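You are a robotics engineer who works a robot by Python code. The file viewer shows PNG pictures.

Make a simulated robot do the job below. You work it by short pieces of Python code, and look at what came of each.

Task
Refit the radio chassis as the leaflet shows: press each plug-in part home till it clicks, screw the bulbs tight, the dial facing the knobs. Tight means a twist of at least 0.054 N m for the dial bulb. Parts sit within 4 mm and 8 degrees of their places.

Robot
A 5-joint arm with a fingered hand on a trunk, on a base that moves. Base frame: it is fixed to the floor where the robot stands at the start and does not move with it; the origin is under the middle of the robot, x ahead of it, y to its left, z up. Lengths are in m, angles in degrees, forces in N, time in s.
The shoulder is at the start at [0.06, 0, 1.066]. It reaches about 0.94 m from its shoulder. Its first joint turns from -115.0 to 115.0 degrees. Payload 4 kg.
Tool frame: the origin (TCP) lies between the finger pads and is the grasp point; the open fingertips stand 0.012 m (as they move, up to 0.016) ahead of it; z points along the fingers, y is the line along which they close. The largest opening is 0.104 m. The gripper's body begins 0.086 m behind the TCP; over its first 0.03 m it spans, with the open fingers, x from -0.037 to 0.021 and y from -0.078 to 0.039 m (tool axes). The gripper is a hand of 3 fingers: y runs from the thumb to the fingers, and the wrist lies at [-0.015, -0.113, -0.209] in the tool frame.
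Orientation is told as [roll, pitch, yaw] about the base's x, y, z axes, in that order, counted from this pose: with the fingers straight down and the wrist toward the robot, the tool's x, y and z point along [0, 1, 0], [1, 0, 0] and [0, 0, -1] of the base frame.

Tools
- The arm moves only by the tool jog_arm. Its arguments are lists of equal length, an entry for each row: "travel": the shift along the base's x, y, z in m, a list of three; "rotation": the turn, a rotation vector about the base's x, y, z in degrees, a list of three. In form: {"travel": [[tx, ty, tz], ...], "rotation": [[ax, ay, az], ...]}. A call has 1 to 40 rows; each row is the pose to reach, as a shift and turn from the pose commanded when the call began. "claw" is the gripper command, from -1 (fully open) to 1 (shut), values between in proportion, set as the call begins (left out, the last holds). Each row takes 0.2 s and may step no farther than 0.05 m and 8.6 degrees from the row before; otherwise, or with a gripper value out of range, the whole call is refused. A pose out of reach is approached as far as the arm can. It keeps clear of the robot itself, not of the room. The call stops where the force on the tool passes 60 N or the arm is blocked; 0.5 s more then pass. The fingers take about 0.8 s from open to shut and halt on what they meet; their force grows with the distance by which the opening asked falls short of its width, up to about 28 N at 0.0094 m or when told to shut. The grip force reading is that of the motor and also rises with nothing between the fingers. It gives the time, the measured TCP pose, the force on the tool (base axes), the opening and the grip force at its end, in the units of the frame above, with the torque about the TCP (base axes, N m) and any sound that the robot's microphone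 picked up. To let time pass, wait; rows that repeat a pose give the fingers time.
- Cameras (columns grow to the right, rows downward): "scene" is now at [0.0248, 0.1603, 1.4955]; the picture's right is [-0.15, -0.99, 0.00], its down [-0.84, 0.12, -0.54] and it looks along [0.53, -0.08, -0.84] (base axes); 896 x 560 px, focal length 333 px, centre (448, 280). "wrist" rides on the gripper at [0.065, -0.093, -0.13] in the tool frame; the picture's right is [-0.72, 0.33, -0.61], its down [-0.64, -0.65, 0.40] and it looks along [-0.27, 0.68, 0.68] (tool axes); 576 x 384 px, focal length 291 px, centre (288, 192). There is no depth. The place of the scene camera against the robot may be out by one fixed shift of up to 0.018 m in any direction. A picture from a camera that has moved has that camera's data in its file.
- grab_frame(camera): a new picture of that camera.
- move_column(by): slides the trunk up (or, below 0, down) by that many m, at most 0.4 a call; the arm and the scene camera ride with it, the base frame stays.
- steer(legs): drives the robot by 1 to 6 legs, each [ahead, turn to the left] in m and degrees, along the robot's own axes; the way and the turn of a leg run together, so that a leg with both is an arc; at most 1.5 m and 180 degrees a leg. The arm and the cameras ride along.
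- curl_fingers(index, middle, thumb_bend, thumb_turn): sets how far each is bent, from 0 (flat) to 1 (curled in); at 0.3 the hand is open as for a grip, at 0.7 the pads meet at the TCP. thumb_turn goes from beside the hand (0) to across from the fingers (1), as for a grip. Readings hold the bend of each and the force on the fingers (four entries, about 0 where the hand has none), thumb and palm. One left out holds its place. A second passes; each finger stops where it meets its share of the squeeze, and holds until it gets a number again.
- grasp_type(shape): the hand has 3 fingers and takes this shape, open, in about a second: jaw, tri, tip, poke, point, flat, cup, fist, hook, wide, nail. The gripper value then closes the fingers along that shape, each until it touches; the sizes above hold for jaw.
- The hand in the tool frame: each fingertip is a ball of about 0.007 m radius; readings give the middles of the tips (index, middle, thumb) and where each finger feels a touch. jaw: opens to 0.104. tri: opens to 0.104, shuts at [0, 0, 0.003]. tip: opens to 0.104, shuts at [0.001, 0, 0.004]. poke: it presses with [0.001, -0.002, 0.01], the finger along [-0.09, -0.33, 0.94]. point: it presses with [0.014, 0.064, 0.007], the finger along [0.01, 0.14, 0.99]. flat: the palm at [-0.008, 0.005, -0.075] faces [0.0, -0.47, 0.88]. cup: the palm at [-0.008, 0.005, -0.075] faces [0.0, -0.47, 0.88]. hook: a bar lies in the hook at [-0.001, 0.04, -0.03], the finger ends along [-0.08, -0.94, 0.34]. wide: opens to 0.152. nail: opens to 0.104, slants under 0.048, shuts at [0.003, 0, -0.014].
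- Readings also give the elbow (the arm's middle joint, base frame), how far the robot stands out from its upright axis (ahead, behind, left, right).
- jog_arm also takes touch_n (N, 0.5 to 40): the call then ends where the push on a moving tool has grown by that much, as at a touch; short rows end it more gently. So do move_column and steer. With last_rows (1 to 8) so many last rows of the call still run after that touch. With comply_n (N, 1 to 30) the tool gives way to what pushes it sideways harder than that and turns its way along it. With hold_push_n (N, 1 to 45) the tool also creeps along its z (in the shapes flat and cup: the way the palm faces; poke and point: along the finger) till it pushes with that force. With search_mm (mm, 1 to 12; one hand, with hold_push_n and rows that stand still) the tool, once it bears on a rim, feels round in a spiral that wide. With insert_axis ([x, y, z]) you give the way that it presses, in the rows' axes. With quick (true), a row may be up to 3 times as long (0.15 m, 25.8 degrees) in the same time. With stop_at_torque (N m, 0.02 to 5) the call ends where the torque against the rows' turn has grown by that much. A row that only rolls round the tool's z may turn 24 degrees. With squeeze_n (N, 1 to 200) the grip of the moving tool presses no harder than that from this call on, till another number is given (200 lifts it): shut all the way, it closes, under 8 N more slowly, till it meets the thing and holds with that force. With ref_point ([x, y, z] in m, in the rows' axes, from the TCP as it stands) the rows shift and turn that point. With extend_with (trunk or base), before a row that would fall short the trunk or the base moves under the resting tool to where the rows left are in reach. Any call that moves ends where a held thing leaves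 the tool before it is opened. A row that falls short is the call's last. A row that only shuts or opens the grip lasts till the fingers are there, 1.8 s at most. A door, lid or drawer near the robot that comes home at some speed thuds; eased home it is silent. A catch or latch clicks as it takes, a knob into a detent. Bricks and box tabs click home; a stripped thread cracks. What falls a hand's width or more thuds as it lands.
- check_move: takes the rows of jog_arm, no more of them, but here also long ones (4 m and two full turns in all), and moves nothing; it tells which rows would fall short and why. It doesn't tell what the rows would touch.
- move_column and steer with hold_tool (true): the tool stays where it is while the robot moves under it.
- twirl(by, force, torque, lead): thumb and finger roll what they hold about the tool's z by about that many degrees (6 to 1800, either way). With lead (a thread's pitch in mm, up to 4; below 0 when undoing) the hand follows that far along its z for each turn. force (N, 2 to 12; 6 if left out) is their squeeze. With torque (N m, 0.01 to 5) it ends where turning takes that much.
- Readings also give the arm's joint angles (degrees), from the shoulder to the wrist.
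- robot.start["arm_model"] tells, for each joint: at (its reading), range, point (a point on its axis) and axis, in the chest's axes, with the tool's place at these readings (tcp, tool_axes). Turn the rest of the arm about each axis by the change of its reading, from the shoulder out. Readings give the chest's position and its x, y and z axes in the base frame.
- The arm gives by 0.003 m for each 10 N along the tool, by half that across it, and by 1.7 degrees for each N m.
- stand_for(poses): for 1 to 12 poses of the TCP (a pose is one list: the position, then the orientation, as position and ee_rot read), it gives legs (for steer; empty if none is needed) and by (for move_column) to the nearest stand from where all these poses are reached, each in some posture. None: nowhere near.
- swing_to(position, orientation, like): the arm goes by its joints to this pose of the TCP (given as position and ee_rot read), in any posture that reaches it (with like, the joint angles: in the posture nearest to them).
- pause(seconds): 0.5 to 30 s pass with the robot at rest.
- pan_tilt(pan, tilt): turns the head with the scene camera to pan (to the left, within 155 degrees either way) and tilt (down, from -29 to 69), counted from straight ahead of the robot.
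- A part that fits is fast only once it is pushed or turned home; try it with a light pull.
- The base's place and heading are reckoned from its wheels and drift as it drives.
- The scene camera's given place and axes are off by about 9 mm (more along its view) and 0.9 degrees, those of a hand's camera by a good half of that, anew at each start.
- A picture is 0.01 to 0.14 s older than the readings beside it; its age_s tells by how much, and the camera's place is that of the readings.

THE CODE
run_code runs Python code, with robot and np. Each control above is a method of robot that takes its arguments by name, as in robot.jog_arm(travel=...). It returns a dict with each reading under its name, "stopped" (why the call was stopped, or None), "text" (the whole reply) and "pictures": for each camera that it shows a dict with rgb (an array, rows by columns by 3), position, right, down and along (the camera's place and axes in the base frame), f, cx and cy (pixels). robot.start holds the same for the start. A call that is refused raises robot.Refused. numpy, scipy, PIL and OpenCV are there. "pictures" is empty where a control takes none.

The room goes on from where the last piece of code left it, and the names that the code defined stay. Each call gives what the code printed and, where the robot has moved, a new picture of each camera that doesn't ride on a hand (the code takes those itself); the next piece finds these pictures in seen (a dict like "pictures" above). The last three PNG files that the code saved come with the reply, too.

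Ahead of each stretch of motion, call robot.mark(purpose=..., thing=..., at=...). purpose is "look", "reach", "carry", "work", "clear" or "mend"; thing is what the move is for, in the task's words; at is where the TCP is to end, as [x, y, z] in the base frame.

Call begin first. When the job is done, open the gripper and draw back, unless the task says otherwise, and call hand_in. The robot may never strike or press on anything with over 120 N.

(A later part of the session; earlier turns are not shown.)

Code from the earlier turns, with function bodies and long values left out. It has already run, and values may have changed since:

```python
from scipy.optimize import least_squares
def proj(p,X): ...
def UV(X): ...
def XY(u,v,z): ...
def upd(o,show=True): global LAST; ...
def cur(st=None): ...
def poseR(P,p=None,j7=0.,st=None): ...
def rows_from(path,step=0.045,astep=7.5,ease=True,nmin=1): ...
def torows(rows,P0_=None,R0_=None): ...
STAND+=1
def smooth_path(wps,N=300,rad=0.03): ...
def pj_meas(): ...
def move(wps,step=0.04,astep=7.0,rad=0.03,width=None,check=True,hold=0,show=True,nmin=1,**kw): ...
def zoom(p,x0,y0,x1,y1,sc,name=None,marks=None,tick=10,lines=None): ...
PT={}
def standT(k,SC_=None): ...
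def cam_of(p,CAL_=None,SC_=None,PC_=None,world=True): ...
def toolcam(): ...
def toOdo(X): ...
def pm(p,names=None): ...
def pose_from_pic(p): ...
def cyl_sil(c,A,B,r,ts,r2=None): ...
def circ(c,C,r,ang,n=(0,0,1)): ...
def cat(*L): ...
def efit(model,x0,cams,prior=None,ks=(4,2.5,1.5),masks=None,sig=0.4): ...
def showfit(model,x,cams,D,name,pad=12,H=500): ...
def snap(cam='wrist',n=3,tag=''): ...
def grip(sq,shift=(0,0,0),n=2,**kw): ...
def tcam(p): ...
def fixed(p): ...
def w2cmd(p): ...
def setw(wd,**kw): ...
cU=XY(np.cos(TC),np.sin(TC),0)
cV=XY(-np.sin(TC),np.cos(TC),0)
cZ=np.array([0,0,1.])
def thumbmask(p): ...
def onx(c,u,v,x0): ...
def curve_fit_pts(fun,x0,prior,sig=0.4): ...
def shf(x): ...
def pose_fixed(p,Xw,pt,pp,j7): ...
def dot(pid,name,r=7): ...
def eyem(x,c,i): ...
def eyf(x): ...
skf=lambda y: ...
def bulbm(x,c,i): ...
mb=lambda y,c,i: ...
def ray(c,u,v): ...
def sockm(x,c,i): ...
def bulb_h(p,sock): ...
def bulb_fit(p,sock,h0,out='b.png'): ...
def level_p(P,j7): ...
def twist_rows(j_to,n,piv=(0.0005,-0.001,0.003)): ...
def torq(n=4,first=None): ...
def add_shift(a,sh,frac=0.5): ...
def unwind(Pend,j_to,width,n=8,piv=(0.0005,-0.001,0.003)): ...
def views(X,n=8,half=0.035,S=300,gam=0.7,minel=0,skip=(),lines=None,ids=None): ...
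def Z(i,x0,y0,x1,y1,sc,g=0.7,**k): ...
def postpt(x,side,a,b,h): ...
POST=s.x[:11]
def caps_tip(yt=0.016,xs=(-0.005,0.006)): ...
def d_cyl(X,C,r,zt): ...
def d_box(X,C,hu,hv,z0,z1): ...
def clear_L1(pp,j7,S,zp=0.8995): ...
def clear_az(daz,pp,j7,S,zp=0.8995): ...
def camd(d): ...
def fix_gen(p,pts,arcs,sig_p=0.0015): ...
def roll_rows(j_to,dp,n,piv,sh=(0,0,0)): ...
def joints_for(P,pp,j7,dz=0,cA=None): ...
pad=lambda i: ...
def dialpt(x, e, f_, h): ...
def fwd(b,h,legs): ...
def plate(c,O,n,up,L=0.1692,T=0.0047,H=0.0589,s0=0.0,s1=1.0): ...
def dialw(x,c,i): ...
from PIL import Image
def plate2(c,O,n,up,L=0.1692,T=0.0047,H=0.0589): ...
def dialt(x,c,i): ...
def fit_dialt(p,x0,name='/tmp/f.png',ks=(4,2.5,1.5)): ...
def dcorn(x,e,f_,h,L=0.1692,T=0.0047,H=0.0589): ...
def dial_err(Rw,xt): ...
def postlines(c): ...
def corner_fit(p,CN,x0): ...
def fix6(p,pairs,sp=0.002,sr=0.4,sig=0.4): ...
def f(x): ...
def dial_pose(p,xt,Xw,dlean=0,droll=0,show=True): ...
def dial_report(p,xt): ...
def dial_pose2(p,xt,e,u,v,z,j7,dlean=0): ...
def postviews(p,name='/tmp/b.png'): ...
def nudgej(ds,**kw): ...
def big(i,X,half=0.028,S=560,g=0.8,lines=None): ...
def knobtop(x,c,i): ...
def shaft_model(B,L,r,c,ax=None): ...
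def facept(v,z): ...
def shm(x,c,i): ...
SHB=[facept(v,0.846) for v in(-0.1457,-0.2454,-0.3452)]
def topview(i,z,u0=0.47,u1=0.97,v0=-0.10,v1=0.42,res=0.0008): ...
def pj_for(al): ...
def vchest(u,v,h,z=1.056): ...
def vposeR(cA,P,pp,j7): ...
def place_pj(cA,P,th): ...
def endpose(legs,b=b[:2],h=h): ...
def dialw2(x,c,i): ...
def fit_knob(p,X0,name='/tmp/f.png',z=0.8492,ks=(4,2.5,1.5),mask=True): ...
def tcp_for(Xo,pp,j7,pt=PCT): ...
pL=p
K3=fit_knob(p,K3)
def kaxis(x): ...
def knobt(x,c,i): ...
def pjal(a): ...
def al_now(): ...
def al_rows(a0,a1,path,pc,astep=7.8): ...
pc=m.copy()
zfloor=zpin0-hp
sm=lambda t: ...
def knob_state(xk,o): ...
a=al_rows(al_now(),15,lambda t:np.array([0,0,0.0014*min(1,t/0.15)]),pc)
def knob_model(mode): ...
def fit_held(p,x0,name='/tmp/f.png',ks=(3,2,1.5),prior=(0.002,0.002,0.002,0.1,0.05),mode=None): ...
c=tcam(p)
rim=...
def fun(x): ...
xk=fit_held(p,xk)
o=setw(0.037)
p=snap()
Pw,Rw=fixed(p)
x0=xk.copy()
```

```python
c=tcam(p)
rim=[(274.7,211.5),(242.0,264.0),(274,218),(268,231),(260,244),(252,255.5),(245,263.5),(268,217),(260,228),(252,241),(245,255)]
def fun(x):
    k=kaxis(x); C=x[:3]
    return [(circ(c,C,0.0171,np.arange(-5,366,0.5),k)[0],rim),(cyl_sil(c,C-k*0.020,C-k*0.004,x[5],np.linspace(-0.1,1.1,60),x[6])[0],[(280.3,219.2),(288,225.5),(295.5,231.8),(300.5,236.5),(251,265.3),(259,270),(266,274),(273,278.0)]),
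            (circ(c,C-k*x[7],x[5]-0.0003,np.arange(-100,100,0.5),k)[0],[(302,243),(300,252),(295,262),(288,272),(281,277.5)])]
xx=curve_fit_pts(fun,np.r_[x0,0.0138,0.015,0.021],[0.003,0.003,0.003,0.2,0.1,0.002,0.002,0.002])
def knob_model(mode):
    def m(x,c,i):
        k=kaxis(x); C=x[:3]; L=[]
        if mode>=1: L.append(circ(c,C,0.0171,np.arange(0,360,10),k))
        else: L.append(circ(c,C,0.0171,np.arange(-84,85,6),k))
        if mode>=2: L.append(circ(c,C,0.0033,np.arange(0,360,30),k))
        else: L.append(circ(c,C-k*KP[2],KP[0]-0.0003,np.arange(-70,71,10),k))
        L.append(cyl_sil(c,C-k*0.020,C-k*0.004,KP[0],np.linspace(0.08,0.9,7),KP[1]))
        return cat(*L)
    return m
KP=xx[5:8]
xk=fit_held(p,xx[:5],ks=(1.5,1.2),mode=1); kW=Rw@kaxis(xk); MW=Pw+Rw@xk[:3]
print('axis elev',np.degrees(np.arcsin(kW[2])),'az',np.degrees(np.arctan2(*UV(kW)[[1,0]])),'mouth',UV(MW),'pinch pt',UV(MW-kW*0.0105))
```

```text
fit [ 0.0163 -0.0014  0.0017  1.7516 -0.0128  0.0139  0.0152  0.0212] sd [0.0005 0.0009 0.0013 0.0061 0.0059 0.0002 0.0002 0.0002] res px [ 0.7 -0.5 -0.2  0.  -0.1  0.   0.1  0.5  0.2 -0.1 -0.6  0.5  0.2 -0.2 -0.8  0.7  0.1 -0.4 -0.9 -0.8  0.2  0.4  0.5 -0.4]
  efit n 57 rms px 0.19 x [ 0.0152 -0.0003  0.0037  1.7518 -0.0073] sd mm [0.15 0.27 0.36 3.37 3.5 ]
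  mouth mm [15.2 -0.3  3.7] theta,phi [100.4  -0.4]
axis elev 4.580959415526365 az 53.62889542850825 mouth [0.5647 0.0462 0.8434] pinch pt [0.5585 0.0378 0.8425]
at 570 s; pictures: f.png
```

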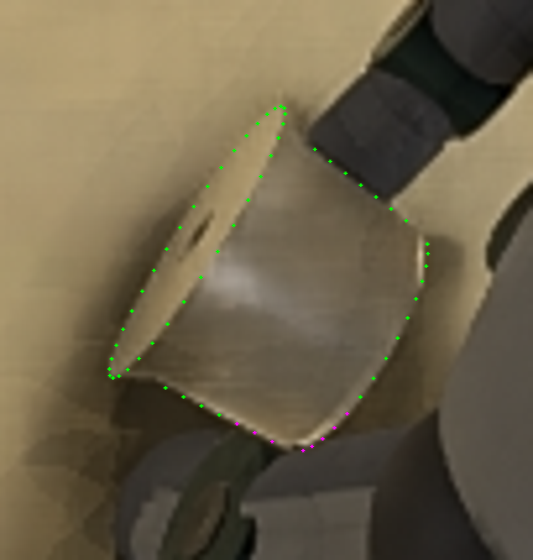

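```python
PC0=np.array([0.0002,0.0003,0.0032])
def repinch_pose(p,xk,beta,back=0.0105):
    Pw,Rw=fixed(p); f_,dR=w2cmd(p); Rz,t=standT(STAND)
    P_,R_=cur(); p0,j0=pj_meas(); R0_=poseR(P_,p0,j0); E=(Rz.T@Rw)@R0_.T
    k=Rz.T@Rw@kaxis(xk); So=f_(Pw+Rw@(xk[:3]-back*kaxis(xk)))
    def f(x):
        R=E@poseR(x[:3],x[3],x[4]); return np.r_[x[:3]+R@PC0-So,0.1*(R[:,1]@k),0.1*(R[2,1]-np.sin(np.radians(beta)))]
    s=least_squares(f,np.r_[P_,p0,j0],x_scale=[.001,.001,.001,1,1]).x
    kt=(E@poseR(s[:3],s[3],s[4])).T@k; th=np.arctan2(kt[0],-kt[2])
    print('  shift mm',(UV(Rz@(s[:3]-P_))*1000).round(1),'p,j7',np.round([p0,j0],1),'->',s[3:].round(1),'theta %.1f'%np.degrees(th),joints_for(s[:3],s[3],s[4]))
    return s,(P_,p0,j0,R0_),np.r_[PC0+back*kt,th,0]
def slide(s,base,n,**kw):
    P_,p0,j0,R0_=base; a=np.r_[P_,p0,j0]; W=[a+(s-a)*w for w in (0.5-0.5*np.cos(np.pi*(np.arange(n)+1)/n))*0.5+0.5*(np.arange(n)+1)/n]
    return upd(robot.jog_arm(**torows([(w[:3],poseR(w[:3],w[3],w[4])) for w in W],P_,R0_),**kw))
s,base,x0=repinch_pose(p,xk,12)
robot.mark(purpose='reach',thing='knob',at=s[:3].tolist())
o=slide(s,base,4)
p=snap(); xk=fit_held(p,x0,ks=(4,2.5,1.5),mode=0); knob_state(xk,o); print('off',(xk[:3]-0.0105*kaxis(xk)-PC0)*1000)
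```

```text
shift mm [1.4 3.9 2.3] p,j7 [50.1 23.8] -> [37.7 24.5] theta 104.8 (array([ 69.7,  27.3, 136.8, -36.4,  24.5]), np.float64(0.0))
t 571.1 P [0.5123, 0.2423, 0.8457] e [19.5, -11.8, -17.7] F [-0.6, -0.1, 1.3] T [0.01, -0.02, -0.01] w 0.0373 g 0.0 stop: None {"joints allow a turn about the tool's z of": [0.0, 0.0]}
  efit n 39 rms px 0.37 x [0.0086 0.0009 0.0075 1.8599 0.0572] sd mm [0.35 0.45 0.6  9.69 7.43]
  mouth mm [8.6 0.9 7.5] theta,phi [106.6   3.3]
  pinch [ 0.3 -0.8  3.8] behind mouth 9.1 off axis [ 0.4 -1.3 -1.1] knob tilt from up 86.5 alpha 19.1 F [-0.6 -0.1  1.3] [0.0, 0.1, 0.0, 0.0, 0.0, 0.1]
off [-1.6671  0.0403  1.3205]
at 571 s; pictures: scene, f.png
```

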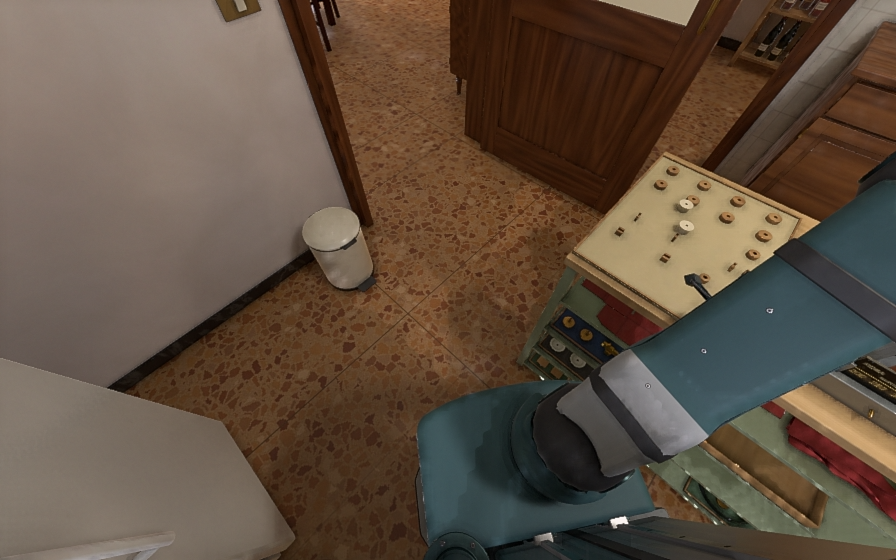

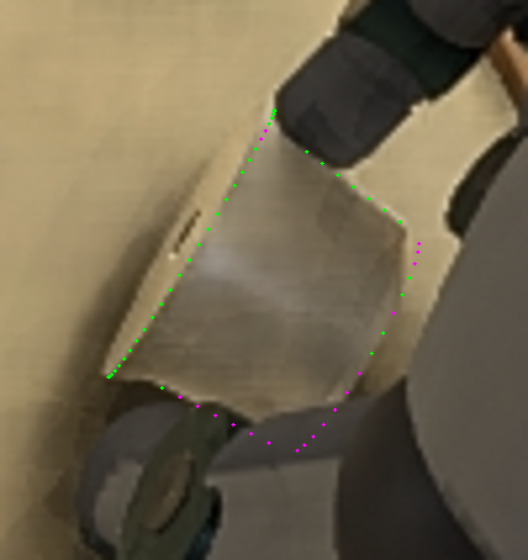

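```python
x1=x0.copy(); x1[0]+=0.0005
xk=fit_held(p,x1,ks=(2,1.5,1.2),mode=1); knob_state(xk,o); print('off',(xk[:3]-0.0105*kaxis(xk)-PC0)*1000)
```

```text
efit n 50 rms px 0.32 x [ 0.0096  0.0008  0.0079  1.8265 -0.0005] sd mm [0.22 0.37 0.52 3.49 3.99]
  mouth mm [9.6 0.8 7.9] theta,phi [104.7  -0. ]
  pinch [ 0.3 -0.8  3.8] behind mouth 10.0 off axis [ 0.4 -1.6 -1.5] knob tilt from up 85.3 alpha 19.1 F [-0.6 -0.1  1.3] [0.0, 0.1, 0.0, 0.0, 0.0, 0.1]
off [-0.7945  0.4594  2.002 ]
at 571 s; pictures: f.png
```

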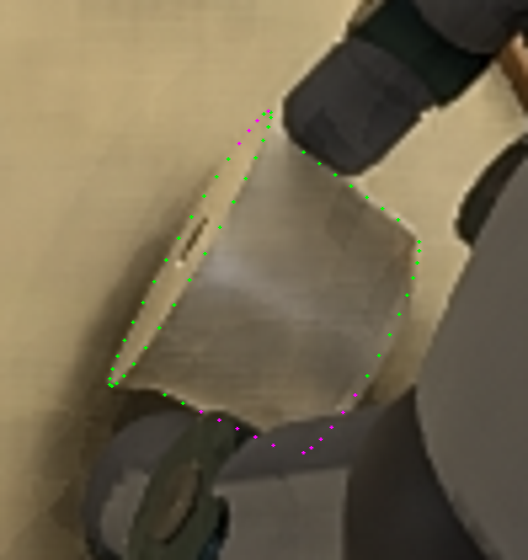

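```python
o=grip(7,n=1)
if o['finger forces'][0]<2: o=grip(7,n=1)
p=snap(); xk=fit_held(p,xk,ks=(2.5,1.5,1.2),mode=1); knob_state(xk,o)
```

```text
t 572.4 P [0.5122, 0.2423, 0.8456] e [19.5, -11.8, -17.6] F [-1.4, -0.4, -0.8] T [-0.01, 0.02, 0.03] w 0.0277 g 7.1 stop: None {'mean force': [0.05, 0.22, 0.03], 'touch': [[0.0017, 0.0149, 0.0032], None, [0.0016, -0.0158, 0.0034]], "joints allow a turn about the tool's z of": [0.0, 0.0]}
   fingers [5.2, 0.1, 0.0, 0.0, 5.2, 0.0] [[0.0011, 0.0194, 0.0038], [-0.0092, -0.0038, -0.052], [0.0003, -0.0202, 0.0029]] {'touch': [[0.0017, 0.0149, 0.0032], None, [0.0016, -0.0158, 0.0034]]}
  efit n 47 rms px 0.29 x [ 0.0105  0.0002  0.007   1.8134 -0.0213] sd mm [0.23 0.43 0.57 3.73 3.86]
  mouth mm [10.5  0.2  7. ] theta,phi [103.9  -1.2]
  pinch [ 0.7 -0.4  3.4] behind mouth 10.4 off axis [ 0.3 -0.8 -1.1] knob tilt from up 84.8 alpha 19.1 F [-1.4 -0.4 -0.8] [5.2, 0.1, 0.0, 0.0, 5.2, 0.0]
at 572 s; pictures: scene, f.png
```

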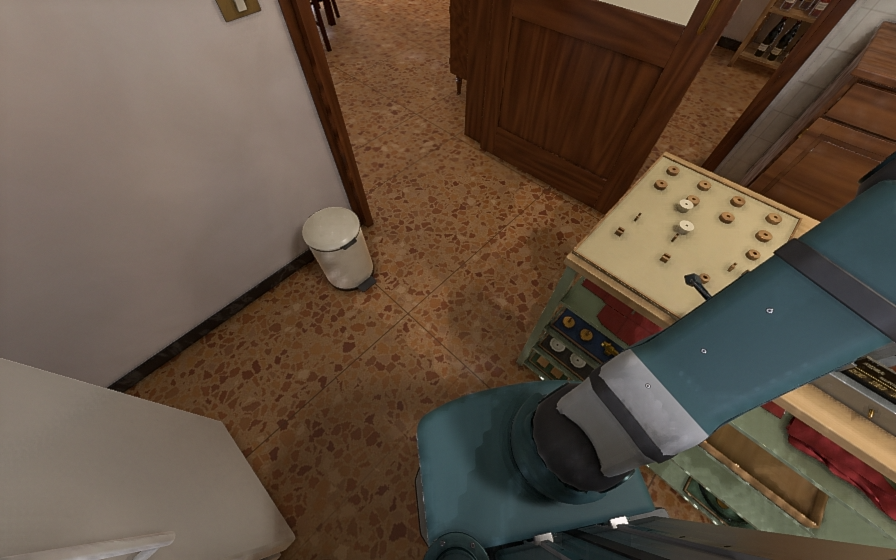

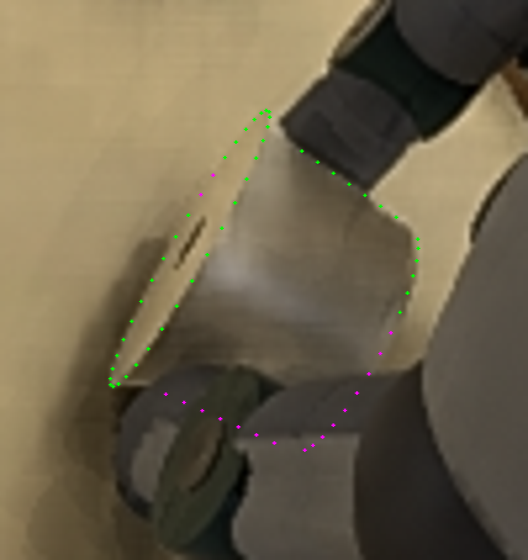

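```python
fix6(pL,[(facept(UV(PT['cFR'])[1],0.8702),np.array([545.2,39.0])),(postpt(POST,'L','bo','o','0'),np.array([422.3,111.8])),(postpt(POST,'L','fo','o','0'),np.array([436,115.8])),(postpt(POST,'L','bo','o','B'),np.array([431,67.3])),(postpt(POST,'R','fo','e','0'),np.array([510.5,57.0])),(K3,np.array(proj(cam_of(pL),XY(0.5555,0.0374,0.8489))))],sig=0.5)
c=cam_of(pL)
def onV(c,u,v,V):
    d=c['along']+c['right']*(u-c['cx'])/c['f']+c['down']*(v-c['cy'])/c['f']; t=(V-UV(c['position'])[1])/UV(d)[1]; return UV(c['position']+t*d)
for V,pts in((-0.2454,[(485.5,105.0),(505.3,108.3)]),(-0.3452,[(520.7,72.9),(539.7,75.2)])):
    print([onV(c,*u,V).round(4) for u in pts])
print('bench at chassis foot',onV(c,531.5,74.0,-0.404).round(4),'top edge',onV(c,445,124.5,-0.16).round(4))
def knob_pose(p,xk,Xw,ax=None,show=True,x0=None):
    """(P,p,j7) that puts the knob's mouth at Xw with its axis along the shaft"""
    ax=cU if ax is None else ax
    Pw,Rw=fixed(p); f_,dR=w2cmd(p); Rz,t=standT(STAND)
    P_,R_=cur(); p0,j0=pj_meas(); R0_=poseR(P_,p0,j0); E=(Rz.T@Rw)@R0_.T; So=f_(Xw); k=kaxis(xk)
    def f(x):
        R=E@poseR(x[:3],x[3],x[4]); return np.r_[x[:3]+R@xk[:3]-So,0.1*(R@k-Rz.T@ax)]
    s=least_squares(f,np.r_[So,70,60] if x0 is None else x0,x_scale=[.001,.001,.001,1,1]).x
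    if show:
        d=Xw-(Pw+Rw@xk[:3]); kk=Rw@k
        print('  to go (along, left, up) mm',np.round([d@cU*1e3,d@cV*1e3,d@cZ*1e3],1),'axis yaw,elev',np.degrees([np.arcsin(kk@cV),np.arcsin(kk@cZ)]).round(1),'p,j7',np.round([p0,j0],1),'->',s[3:].round(1),joints_for(s[:3],s[3],s[4]),'y tilt %.1f'%np.degrees(np.arcsin(poseR(s[:3],s[3],s[4])[2,1])))
    return s,(P_,p0,j0,R0_)
for B in SHB:
    for du in(0.003,0.027): knob_pose(p,xk,B-cU*du)
```

```text
fix6 mm [ 0.3 -2.   0.2] deg [ 0.11  0.05 -0.11] res [-0.7 -0.7  0.2  0.1  1.3 -0.1 -0.3  0.7  0.2  0.3 -0.5 -0.4]
[array([ 0.5401, -0.2454,  0.8468]), array([ 0.5222, -0.2454,  0.8476])]
[array([ 0.5376, -0.3452,  0.8473]), array([ 0.5188, -0.3452,  0.8476])]
bench at chassis foot [ 0.5353 -0.404   0.8267] top edge [ 0.5466 -0.16    0.862 ]
  to go (along, left, up) mm [ -19.5 -191.3    4. ] axis yaw,elev [56.   5.2] p,j7 [37.9 24.5] -> [77.1 62. ] (array([ 90.4,  34.7, 102.2,  30.2,  62. ]), np.float64(0.0)) y tilt -30.2
  to go (along, left, up) mm [ -43.5 -191.3    4. ] axis yaw,elev [56.   5.2] p,j7 [37.9 24.5] -> [76.8 60.4] (array([ 91.9,  32.2, 106.8,  27.8,  60.4]), np.float64(0.0)) y tilt -29.7
  to go (along, left, up) mm [ -19.7 -291.1    4. ] axis yaw,elev [56.   5.2] p,j7 [37.9 24.5] -> [75.5 54.2] (array([97.9, 42.6, 87.6, 35.3, 54.2]), np.float64(0.0)) y tilt -27.8
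  to go (along, left, up) mm [ -43.7 -291.1    4. ] axis yaw,elev [56.   5.2] p,j7 [37.9 24.5] -> [75.1 52.6] (array([99.5, 40. , 92.5, 32.6, 52.6]), np.float64(0.0)) y tilt -27.2
  to go (along, left, up) mm [ -19.8 -390.9    4. ] axis yaw,elev [56.   5.2] p,j7 [37.9 24.5] -> [73.7 48. ] (array([103.9,  53.2,  67.5,  42.9,  48. ]), np.float64(0.0)) y tilt -25.4
  to go (along, left, up) mm [ -43.8 -390.9    4. ] axis yaw,elev [56.   5.2] p,j7 [37.9 24.5] -> [73.2 46.4] (array([105.5,  50.2,  73.4,  39.5,  46.4]), np.float64(0.0)) y tilt -24.6
at 572 s; pictures: none, as the robot has not moved
```

```python
SHB=[facept(v,0.8471) for v in(-0.1457,-0.2454,-0.3452)]; SHL=0.0192
def hand_spheres(w):
    ch=[[((0,w,0.0035),7),((0.004,w+0.011,-0.015),8.5),((0.009,w+0.014,-0.04),9.5),((0.014,0.024,-0.074),10)],
        [((0,-w,0.003),8),((0,-w-0.007,-0.02),9.5),((0.002,-0.04,-0.05),13),((0.0,-0.04,-0.08),22)],
        [((-0.009,-0.003,-0.05),7),((-0.008,0.007,-0.031),9),((-0.008,0.035,-0.037),9.5),((-0.012,0.028,-0.07),12)],
        [((-0.018,0.02,-0.075),10),((-0.027,0.02,-0.096),10),((-0.027,-0.068,-0.096),10),((0.011,-0.068,-0.096),10),((0.011,0.029,-0.096),10)],
        [((0.0,-0.05,-0.13),38),((-0.015,-0.113,-0.209),50)],[((0.03,-0.08,-0.13),18),((0.065,-0.093,-0.135),24)]]
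    X=[];r=[];nm=[]
    for name,c_ in zip(('index','thumb','middle','body','wrist','camera'),ch):
        for (a,ra),(b,rb) in zip(c_[:-1],c_[1:]):
            for t in np.linspace(0,1,6): X.append(np.array(a)*(1-t)+np.array(b)*t); r.append((ra*(1-t)+rb*t)/1000); nm.append(name)
    return np.array(X),np.array(r),nm
def sd_box(Q,c_,h,yaw=0):
    d=Q-c_; a=np.radians(yaw); d=np.c_[d[:,0]*np.cos(a)+d[:,1]*np.sin(a),-d[:,0]*np.sin(a)+d[:,1]*np.cos(a),d[:,2]]; q=np.abs(d)-h
    return np.linalg.norm(np.maximum(q,0),axis=1)+np.minimum(q.max(1),0)
def sd_cyl(Q,u,v,r,top):
    q=np.c_[np.hypot(Q[:,0]-u,Q[:,1]-v)-r,Q[:,2]-top]; return np.linalg.norm(np.maximum(q,0),axis=1)+np.minimum(q.max(1),0)
OBST={'chassis':lambda Q:sd_box(Q,[0.6413,-0.2484,0.845],[0.1,0.1585,0.0252],-1.5),'dial':lambda Q:sd_box(Q,[0.5578,-0.2459,0.9],[0.003,0.085,0.0295],-1.6),
 'posts':lambda Q:sd_box(Q,[0.5578,-0.2459,0.89],[0.007,0.0895,0.0195],-1.6),'L1':lambda Q:sd_cyl(Q,0.568,-0.115,0.009,0.914),'L2':lambda Q:sd_cyl(Q,0.560,-0.378,0.009,0.914),
 'row':lambda Q:sd_box(Q,[0.616,-0.2475,0.91],[0.019,0.142,0.042],-1.5),'bench':lambda Q:sd_box(Q,[0.88,-0.3,0.8],[0.402,0.68,0.0205],-1.2),'tray':lambda Q:sd_box(Q,[0.74,0.158,0.82],[0.24,0.182,0.0068],0),
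 'rimF':lambda Q:sd_box(Q,[0.502,0.158,0.826],[0.003,0.182,0.007],0),'rimR':lambda Q:sd_box(Q,[0.74,-0.024,0.826],[0.24,0.003,0.007],0),
 'ringK1':lambda Q:sd_cyl(Q,0.866,0.197,0.0155,0.8395),'rodR':lambda Q:sd_box(Q,[0.707,0.180,0.835],[0.011,0.003,0.011]),'rodL':lambda Q:sd_box(Q,[0.707,0.279,0.835],[0.011,0.003,0.011]),
 'dialhR':lambda Q:sd_box(Q,[0.632,0.173,0.833],[0.009,0.008,0.0065]),'b1':lambda Q:sd_cyl(Q,0.633,0.083,0.0115,0.8395),'b2':lambda Q:sd_cyl(Q,0.633,0.023,0.0115,0.8395),
 'fuseh':lambda Q:sd_box(Q,[0.708,0.031,0.835],[0.011,0.017,0.011]),'plugh':lambda Q:sd_cyl(Q,0.782,0.02,0.0135,0.8395),'can1':lambda Q:sd_cyl(Q,0.864,0.108,0.0155,0.8395),'y2':lambda Q:sd_cyl(Q,0.866,0.287,0.0155,0.8395)}
_B=np.c_[XY(1,0,0),XY(0,1,0),[0,0,1]]
def clear(rows,w,xk=None,extra={},skip=(),odo=True,top=6):
    X,r,nm=hand_spheres(w)
    if xk is not None:
        k=kaxis(xk); e1=np.cross(k,[0,1,0]); e1/=np.linalg.norm(e1); e2=np.cross(k,e1); an=np.radians(np.arange(0,360,20))[:,None]; ring=np.cos(an)*e1+np.sin(an)*e2
        X=np.vstack([X,xk[:3]+ring*0.0171,xk[:3]-k*0.0215+ring*0.0139]); r=np.r_[r,np.zeros(36)]; nm=nm+['knob']*36
    Rz,t=standT(STAND) if odo else (np.eye(3),np.zeros(3)); best={}
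    for j,(P,R) in enumerate(rows):
        Q=((X@R.T+P)@Rz.T+t)@_B
        for n,g in {**OBST,**extra}.items():
            if n in skip: continue
            d=g(Q)-r; i=np.argmin(d)
            if n not in best or d[i]<best[n][0]: best[n]=(d[i],nm[i],j)
    print('  clearance',[(n,round(v[0]*1000,1),v[1],v[2]) for n,v in sorted(best.items(),key=lambda t:t[1][0])[:top]])
def plan(wps,step=0.04,astep=7.0,rad=0.03,nmin=1):
    P,R=cur(); p0,j0=pj_meas(); W=[(P,p0,j0)]+[(np.array(w[0],float),w[1],w[2]) for w in wps]
    path=smooth_path(W,rad=rad); return rows_from(path,step,astep,nmin=nmin)
def shaft_sd(B):
    u=UV(B-cU*SHL/2); return lambda Q:sd_box(Q,u,[SHL/2,0.003,0.003],-1.5)
SHO={'shaft%d'%i:shaft_sd(SHB[i]) for i in range(3)}
s,base=knob_pose(p,xk,SHB[2]-cU*(SHL+0.005)); P_=base[0]; p0,j0=base[1:3]
wps=[(P_+[0,0,0.035],p0+3,j0+4),(toOdo(XY(0.495,-0.08,0.882)),66,56),(s[:3]+toOdo(XY(-0.008,0.05,0.012))-toOdo(XY(0,0,0)),s[3]+1,s[4]+2),(s[:3],s[3],s[4])]
rows=plan(wps,rad=[0.02,0.06,0.03]); print(len(rows)); clear(rows[2:],0.02,xk,SHO,top=8)
s2,_=knob_pose(p,xk,SHB[2]-cU*0.003); clear([(s2[:3],poseR(s2[:3],s2[3],s2[4]))],0.02,None,top=8)
```

```text
to go (along, left, up) mm [ -41.1 -390.9    5.1] axis yaw,elev [56.   5.2] p,j7 [37.9 24.5] -> [73.2 46.6] (array([105.3,  50.4,  72.8,  40. ,  46.6]), np.float64(0.0)) y tilt -24.7
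16
  clearance [('shaft2', np.float64(7.5), 'knob', 12), ('bench', np.float64(9.6), 'knob', 13), ('shaft1', np.float64(15.8), 'knob', 9), ('shaft0', np.float64(17.5), 'knob', 7), ('chassis', np.float64(20.8), 'index', 4), ('rimR', np.float64(28.5), 'knob', 2), ('rimF', np.float64(31.6), 'knob', 3), ('L1', np.float64(33.1), 'index', 4)]
  to go (along, left, up) mm [ -19.9 -390.9    5.1] axis yaw,elev [56.   5.2] p,j7 [37.9 24.5] -> [73.7 48. ] (array([103.9,  53.1,  67.5,  43. ,  48. ]), np.float64(0.0)) y tilt -25.3
  clearance [('chassis', np.float64(5.9), 'thumb', 0), ('bench', np.float64(12.0), 'index', 0), ('posts', np.float64(17.1), 'thumb', 0), ('L2', np.float64(20.1), 'index', 0), ('dial', np.float64(21.0), 'thumb', 0), ('row', np.float64(56.7), 'camera', 0), ('L1', np.float64(199.2), 'thumb', 0), ('rimR', np.float64(292.9), 'thumb', 0)]
at 572 s; pictures: none, as the robot has not moved
```

```python
robot.mark(purpose='carry',thing='knob',at=s2[:3].tolist())
o=move(wps,rad=[0.02,0.06,0.03],step=0.036,squeeze_n=9)
p=snap(); xk=fit_held(p,xk,ks=(2.5,1.5,1.2),mode=1); knob_state(xk,o)
def shaft_lines(c,B):
    L=cyl_sil(c,B,B-cU*(SHL-0.003),0.0029,np.array([0,1.]))[0]; tip=proj(c,B-cU*SHL)
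    return [(np.array([L[0],L[1],tip,L[3],L[2]]),(255,0,255))]
def chassis_lines(c):
    return [(proj(c,np.array([facept(-0.0875,z),facept(-0.404,z)])),(0,255,0)) for z in(0.8702,0.820)]+postlines(c)
c=cam_of(p)
zoom(p,0,0,576,384,2,'/tmp/a.png',marks=pm(p),tick=20,lines=sum([shaft_lines(c,B) for B in SHB],[])+chassis_lines(c))
Image.fromarray(Z(p['id'],205,185,315,295,9,tick=5,lines=shaft_lines(c,SHB[2]))).save('/tmp/b.png')
s,base=knob_pose(p,xk,SHB[2]-cU*SHL)
```

```text
t 576.3 P [0.5909, -0.134, 0.8526] e [13.2, 24.7, -72.9] F [0.0, -0.6, -0.5] T [-0.02, 0.0, -0.01] w 0.0258 g 9.2 stop: None {'touch': [[0.0014, 0.0143, 0.0029], None, [0.0014, -0.0146, 0.0049]], "joints allow a turn about the tool's z of": [0.0, 0.0]}
   err mm [-0.1  1.7  1.5] rot [-0.03  0.13  0.05]
  efit n 43 rms px 0.24 x [ 0.0115 -0.0011  0.0052  1.8206  0.0009] sd mm [0.26 0.49 0.6  3.77 3.89]
  mouth mm [11.5 -1.1  5.2] theta,phi [104.3   0.1]
  pinch [ 0.4 -0.6  3.7] behind mouth 11.2 off axis [-0.3  0.4  1.3] knob tilt from up 91.0 alpha 12.0 F [ 0.  -0.6 -0.5] [7.8, 0.1, 0.1, 0.0, 7.7, 0.1]
  to go (along, left, up) mm [ 5.  -1.5 -1.7] axis yaw,elev [-0.9 -1. ] p,j7 [73.2 46.5] -> [71.4 45.8] (array([105. ,  50.2,  74. ,  37.2,  45.8]), np.float64(0.0)) y tilt -23.1
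at 576 s; pictures: scene, f.png, a.png, b.png
```

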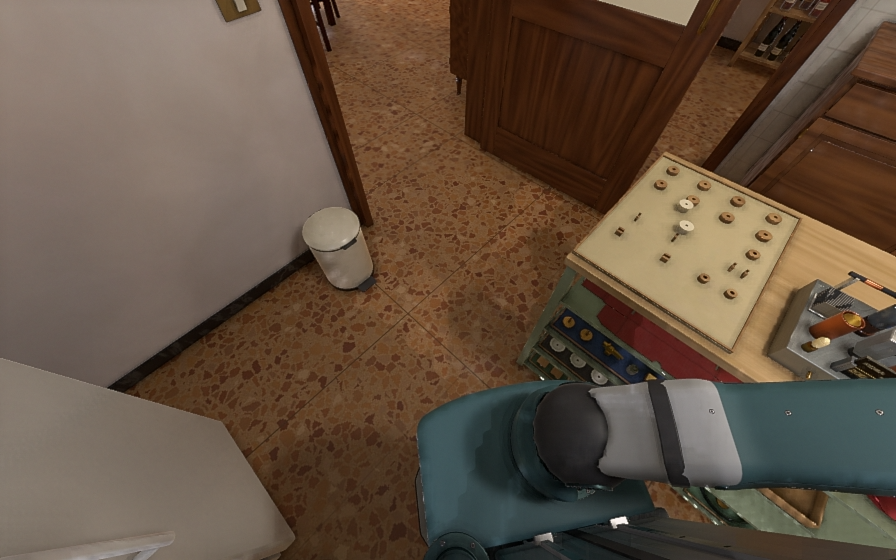

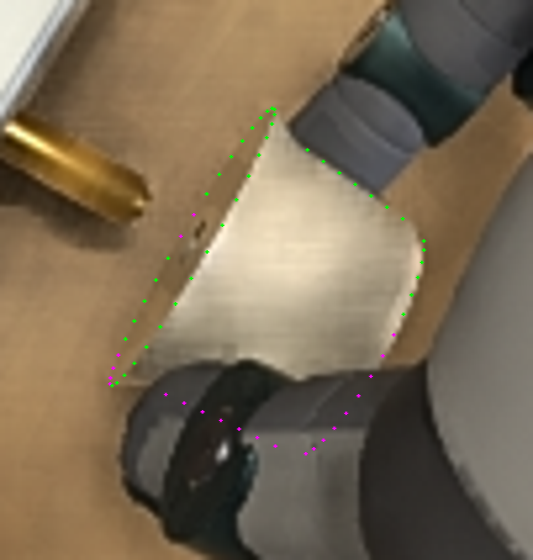

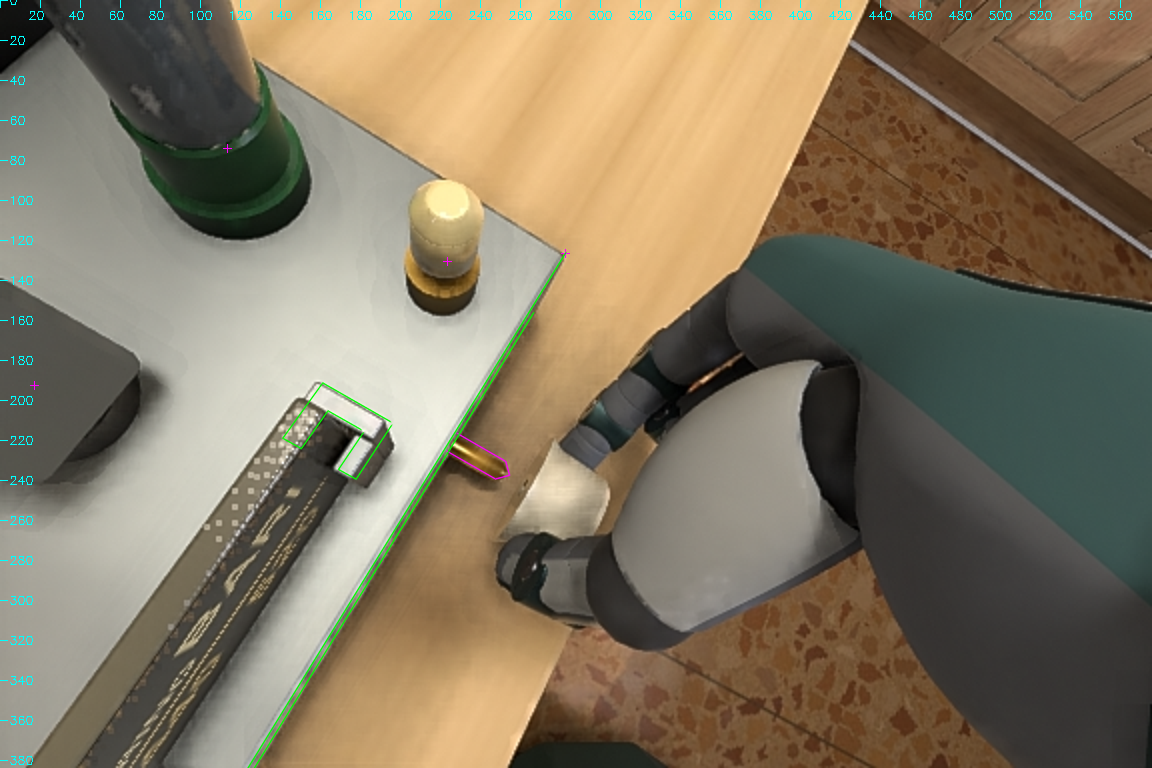

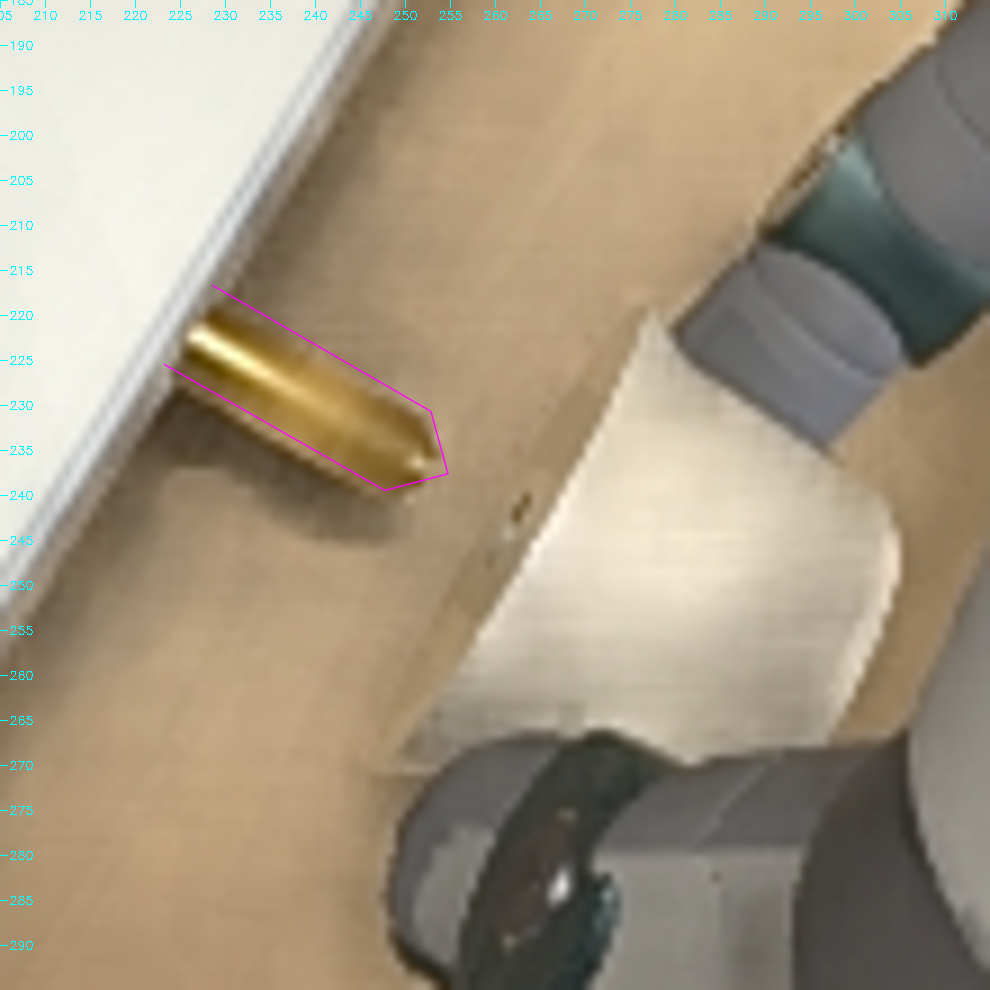

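```python
Image.fromarray(np.hstack([Z(p['id'],135,183,205,253,9,tick=5,lines=postlines(c)),Z(p['id'],240,95,310,165,9,tick=5,lines=chassis_lines(c))])).save('/tmp/a.png')
print(UV(c['position']))
```

```text
[ 0.5348 -0.3225  1.0175]
at 576 s; pictures: a.png
```

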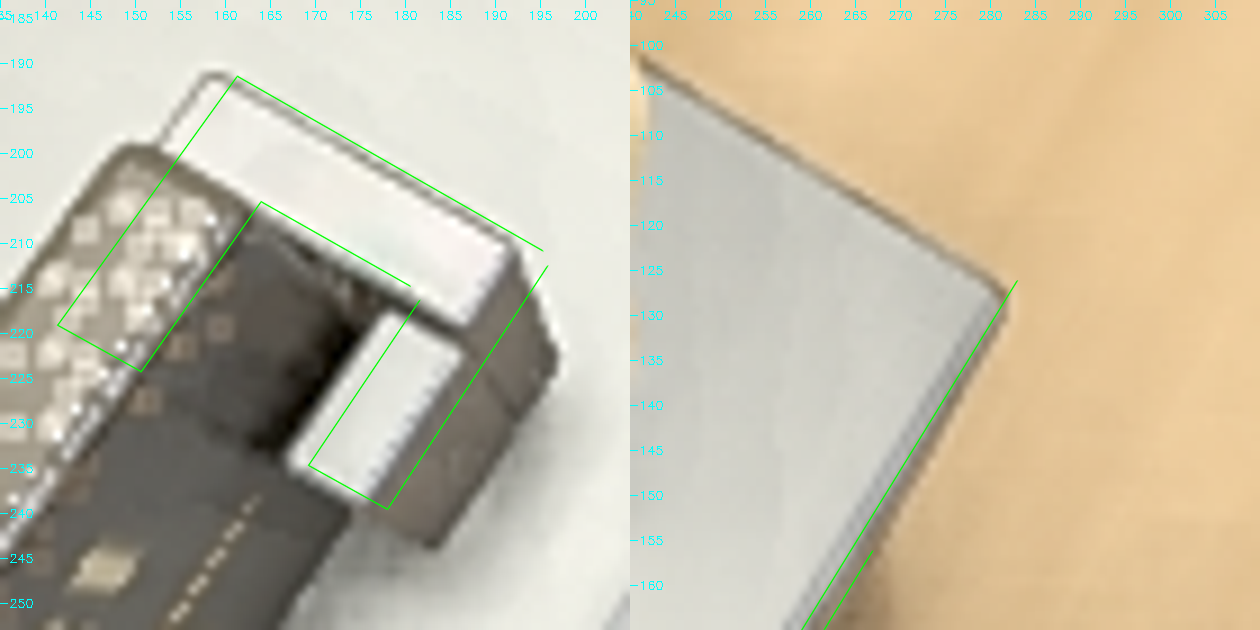

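```python
pairs=[(postpt(POST,'R','bo','o','B'),(158.3,190.3)),(postpt(POST,'R','fo','o','B'),(192.3,209.7)),(postpt(POST,'R','fo','e','F'),(175.6,239.2)),(postpt(POST,'R','fi','e','F'),(166.8,234.6)),(postpt(POST,'R','fo','e','0'),(183.2,244.4)),(postpt(POST,'R','fo','o','0'),(197.3,222.8)),(facept(UV(PT['cFR'])[1],0.8702),(281.7,127.2))]
fix6(p,[(X,np.array(u)) for X,u in pairs],sp=0.0015,sr=0.25,sig=0.5)
def shaft_in(p,B,name='/tmp/b.png'):
    """shift of the shaft across and along, as this picture has it"""
    c=cam_of(p)
    def m(x,c,i):
        Bx=B+cV*x[0]+cU*x[1]
        return cat(cyl_sil(c,Bx-cU*0.004,Bx-cU*(SHL-0.004),x[2],np.linspace(0,1,10)),cyl_sil(c,Bx-cU*(SHL-0.003),Bx-cU*SHL,x[2],np.array([0.3,0.6]),0.0006))
    x,D=efit(m,[0,0,0.0029],[c],prior=[0.002,0.001,0.0003],ks=(2.5,1.5,1.2)); showfit(m,x,[c],D,name,pad=15); return B+cV*x[0]+cU*x[1]
Bk=shaft_in(p,SHB[2])
def centre_on_pinch(xk,o,w=0.5):
    """slide the fit along the view ray towards the pinch's middle"""
    T=np.array(o['fingertips']); m=(T[0]+T[2])/2; k=kaxis(xk); tc=toolcam(); r=xk[:3]-tc['position']; r/=np.linalg.norm(r)
    d=m-xk[:3]; d-=k*(d@k); rp=r-k*(r@k); t=d@rp/(rp@rp); x=xk.copy(); x[:3]+=r*t*w; print('  depth to pinch mm %.1f'%(t*1000)); return x
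xk2=centre_on_pinch(xk,o,0.7)
s,base=knob_pose(p,xk2,Bk-cU*SHL)
```

```text
fix6 mm [-0.9  0.1  0.3] deg [-0.21  0.06  0.25] res [ 0.4  0.4  0.3  0.6 -0.4 -0.3 -0.4 -0.6  0.4 -0.1 -0.1  0.7 -0.2 -0.8]
  efit n 24 rms px 0.18 x [ 0.0001 -0.0009  0.0029] sd mm [0.05 0.22 0.05]
  depth to pinch mm 1.3
  to go (along, left, up) mm [ 5.3 -0.6 -1.1] axis yaw,elev [-0.6 -1.1] p,j7 [73.2 46.5] -> [71.4 46.1] (array([104.9,  50. ,  74.2,  37.2,  46.1]), np.float64(0.0)) y tilt -23.2
at 576 s; pictures: b.png
```

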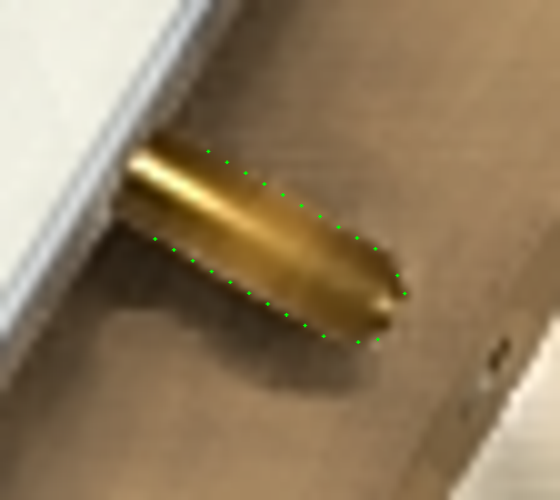

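```python
def knob_on(p,xk,Bk,depths,touch,nfix=2,**kw):
    Pw,Rw=fixed(p); M=Pw+Rw@xk[:3]; tip=Bk-cU*SHL; d=M-tip; lat=d-cU*(d@cU); W=[]; x0=None
    for j,a in enumerate(depths):
        w=min(1,(j+1)/nfix); ax=cU*w+Rw@kaxis(xk)*(1-w); ax/=np.linalg.norm(ax)
        s,base=knob_pose(p,xk,tip+cU*a*1e-3+lat*(1-w),ax=ax,show=False,x0=x0); x0=s; W.append((s[:3],poseR(s[:3],s[3],s[4])))
    o=upd(robot.jog_arm(**torows(W,base[0],base[3]),touch_n=touch,**kw))
    Rz,t=standT(STAND); F=Rz@np.array(o['force']); mv=Rz@(cur()[0]+cur()[1]@xk[:3]-base[0]-pose_from_pic(p)[1]@xk[:3])
    print('  on shaft mm %.1f'%((d+mv)@cU*1e3),'F (along,left,up)',np.round([F@cU,F@cV,F@cZ],1),o['finger forces'],'HEARD',o.get('heard')); return o
robot.mark(purpose='work',thing='knob',at=s2[:3].tolist())
o=knob_on(p,xk2,Bk,[-3.5,-1.8,0,1.8,3.6,5.5,7.5,9.5,11.5,13.5,15.5,17.5,19.5],4)
p=snap(); xk=fit_held(p,xk,ks=(2.5,1.5,1.2),mode=1); knob_state(xk,o)
Image.fromarray(Z(p['id'],205,175,335,305,8,tick=5,lines=shaft_lines(cam_of(p),Bk))).save('/tmp/b.png')
```

```text
t 579.8 P [0.6113, -0.1293, 0.8491] e [14.4, 23.9, -71.9] F [-2.6, -1.1, -0.1] T [0.0, 0.02, 0.01] w 0.0252 g 9.5 stop: stopped in row 13: the force on the tool changed by as much as was asked; the commanded pose now lies on the row's line, as far along as the tool got {'touch': [[0.0007, 0.0154, 0.0034], None, [0.0008, -0.0142, 0.0041]], "joints allow a turn about the tool's z of": [0.0, 0.0], 'stopped in row 13': "the force on the tool changed by as much as was asked; the commanded pose now lies on the row's line, as far along as the tool got"}
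  on shaft mm 16.7 F (along,left,up) [-2.8 -0.2 -0.1] [7.9, 0.1, 0.1, 0.0, 7.7, 0.0] HEARD None
  efit n 45 rms px 0.38 x [ 0.013  -0.0039  0.0018  1.8594  0.0231] sd mm [0.27 0.55 0.65 3.49 4.54]
  mouth mm [13.  -3.9  1.8] theta,phi [106.5   1.3]
  pinch [ 0.8 -0.6  3.8] behind mouth 11.0 off axis [-1.6  3.5  5.1] knob tilt from up 92.4 alpha 13.2 F [-2.6 -1.1 -0.1] [7.9, 0.1, 0.1, 0.0, 7.7, 0.0]
at 580 s; pictures: scene, f.png, b.png
```

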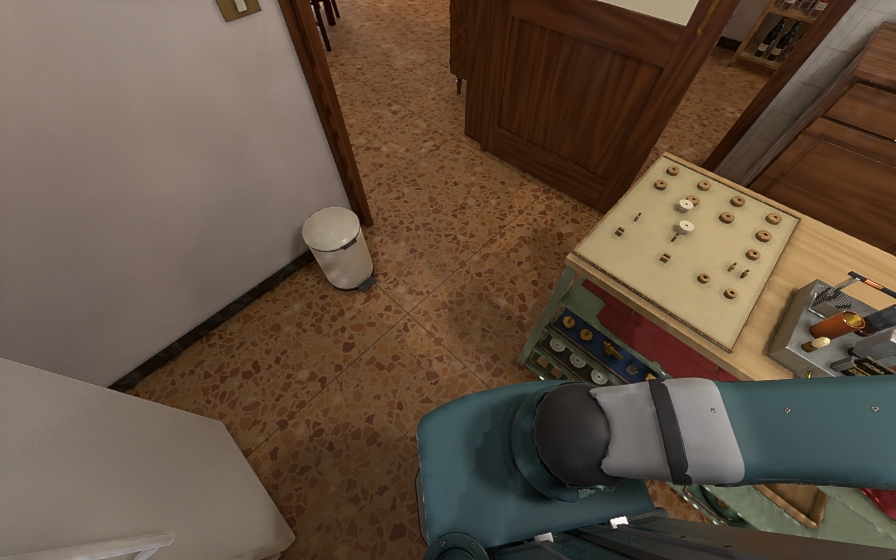

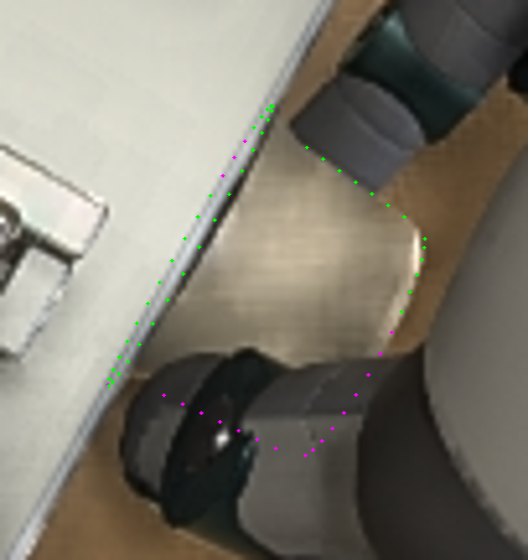

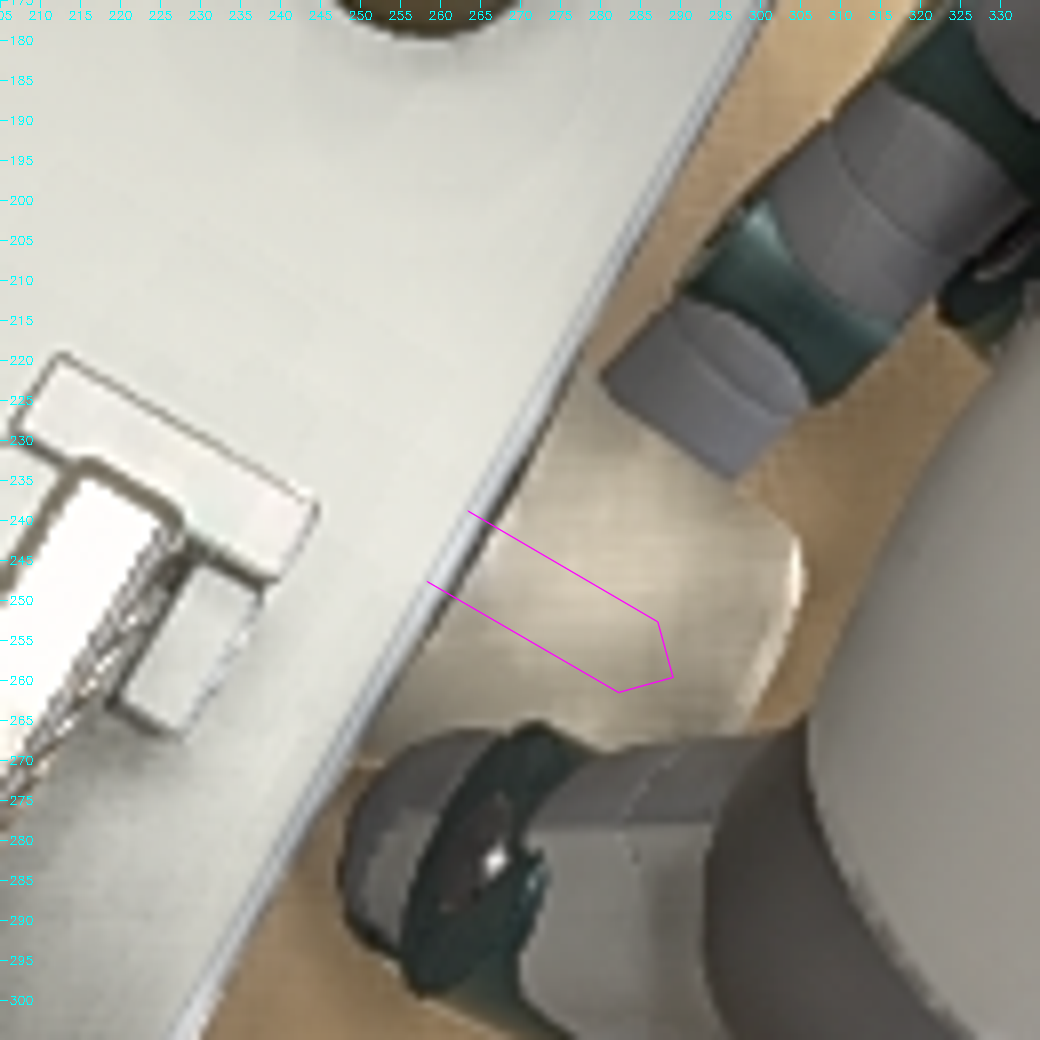

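```python
xk=xk2.copy()
def press_along(dist,F,n,**kw):
    u=UV(cU); P0=cur()[0].copy()
    o=nudgej([(u[0]*d,u[1]*d,0,0,0) for d in np.linspace(0,dist,n+1)[1:]],touch_n=F,**kw); Rz,t=standT(STAND)
    print('  moved mm %.1f'%(1000*(Rz@(cur()[0]-P0))@cU),o['fingertips'],o.get('touch')); return o
o=press_along(10,11,8,squeeze_n=14)
p=snap()
Image.fromarray(Z(p['id'],205,175,335,305,8,tick=5)).save('/tmp/b.png')
```

```text
t 581.8 P [0.621, -0.1273, 0.8517] e [14.7, 24.0, -71.4] F [-9.1, -4.4, -2.8] T [-0.05, 0.0, -0.04] w 0.0219 g 13.8 stop: None {'touch': [[0.0004, 0.0163, 0.0038], None, [-0.0009, -0.0127, 0.0032]], "joints allow a turn about the tool's z of": [0.0, 0.0]}
  F bench [-10.1  -0.9  -2.8] [15.2, 0.1, 0.0, 0.0, 12.7, 0.0] HEARD None
  moved mm 8.7 [[-0.0013, 0.0201, 0.0044], [-0.0083, -0.0017, -0.0584], [-0.0019, -0.0182, 0.0024]] [[0.0004, 0.0163, 0.0038], None, [-0.0009, -0.0127, 0.0032]]
at 582 s; pictures: scene, b.png
```

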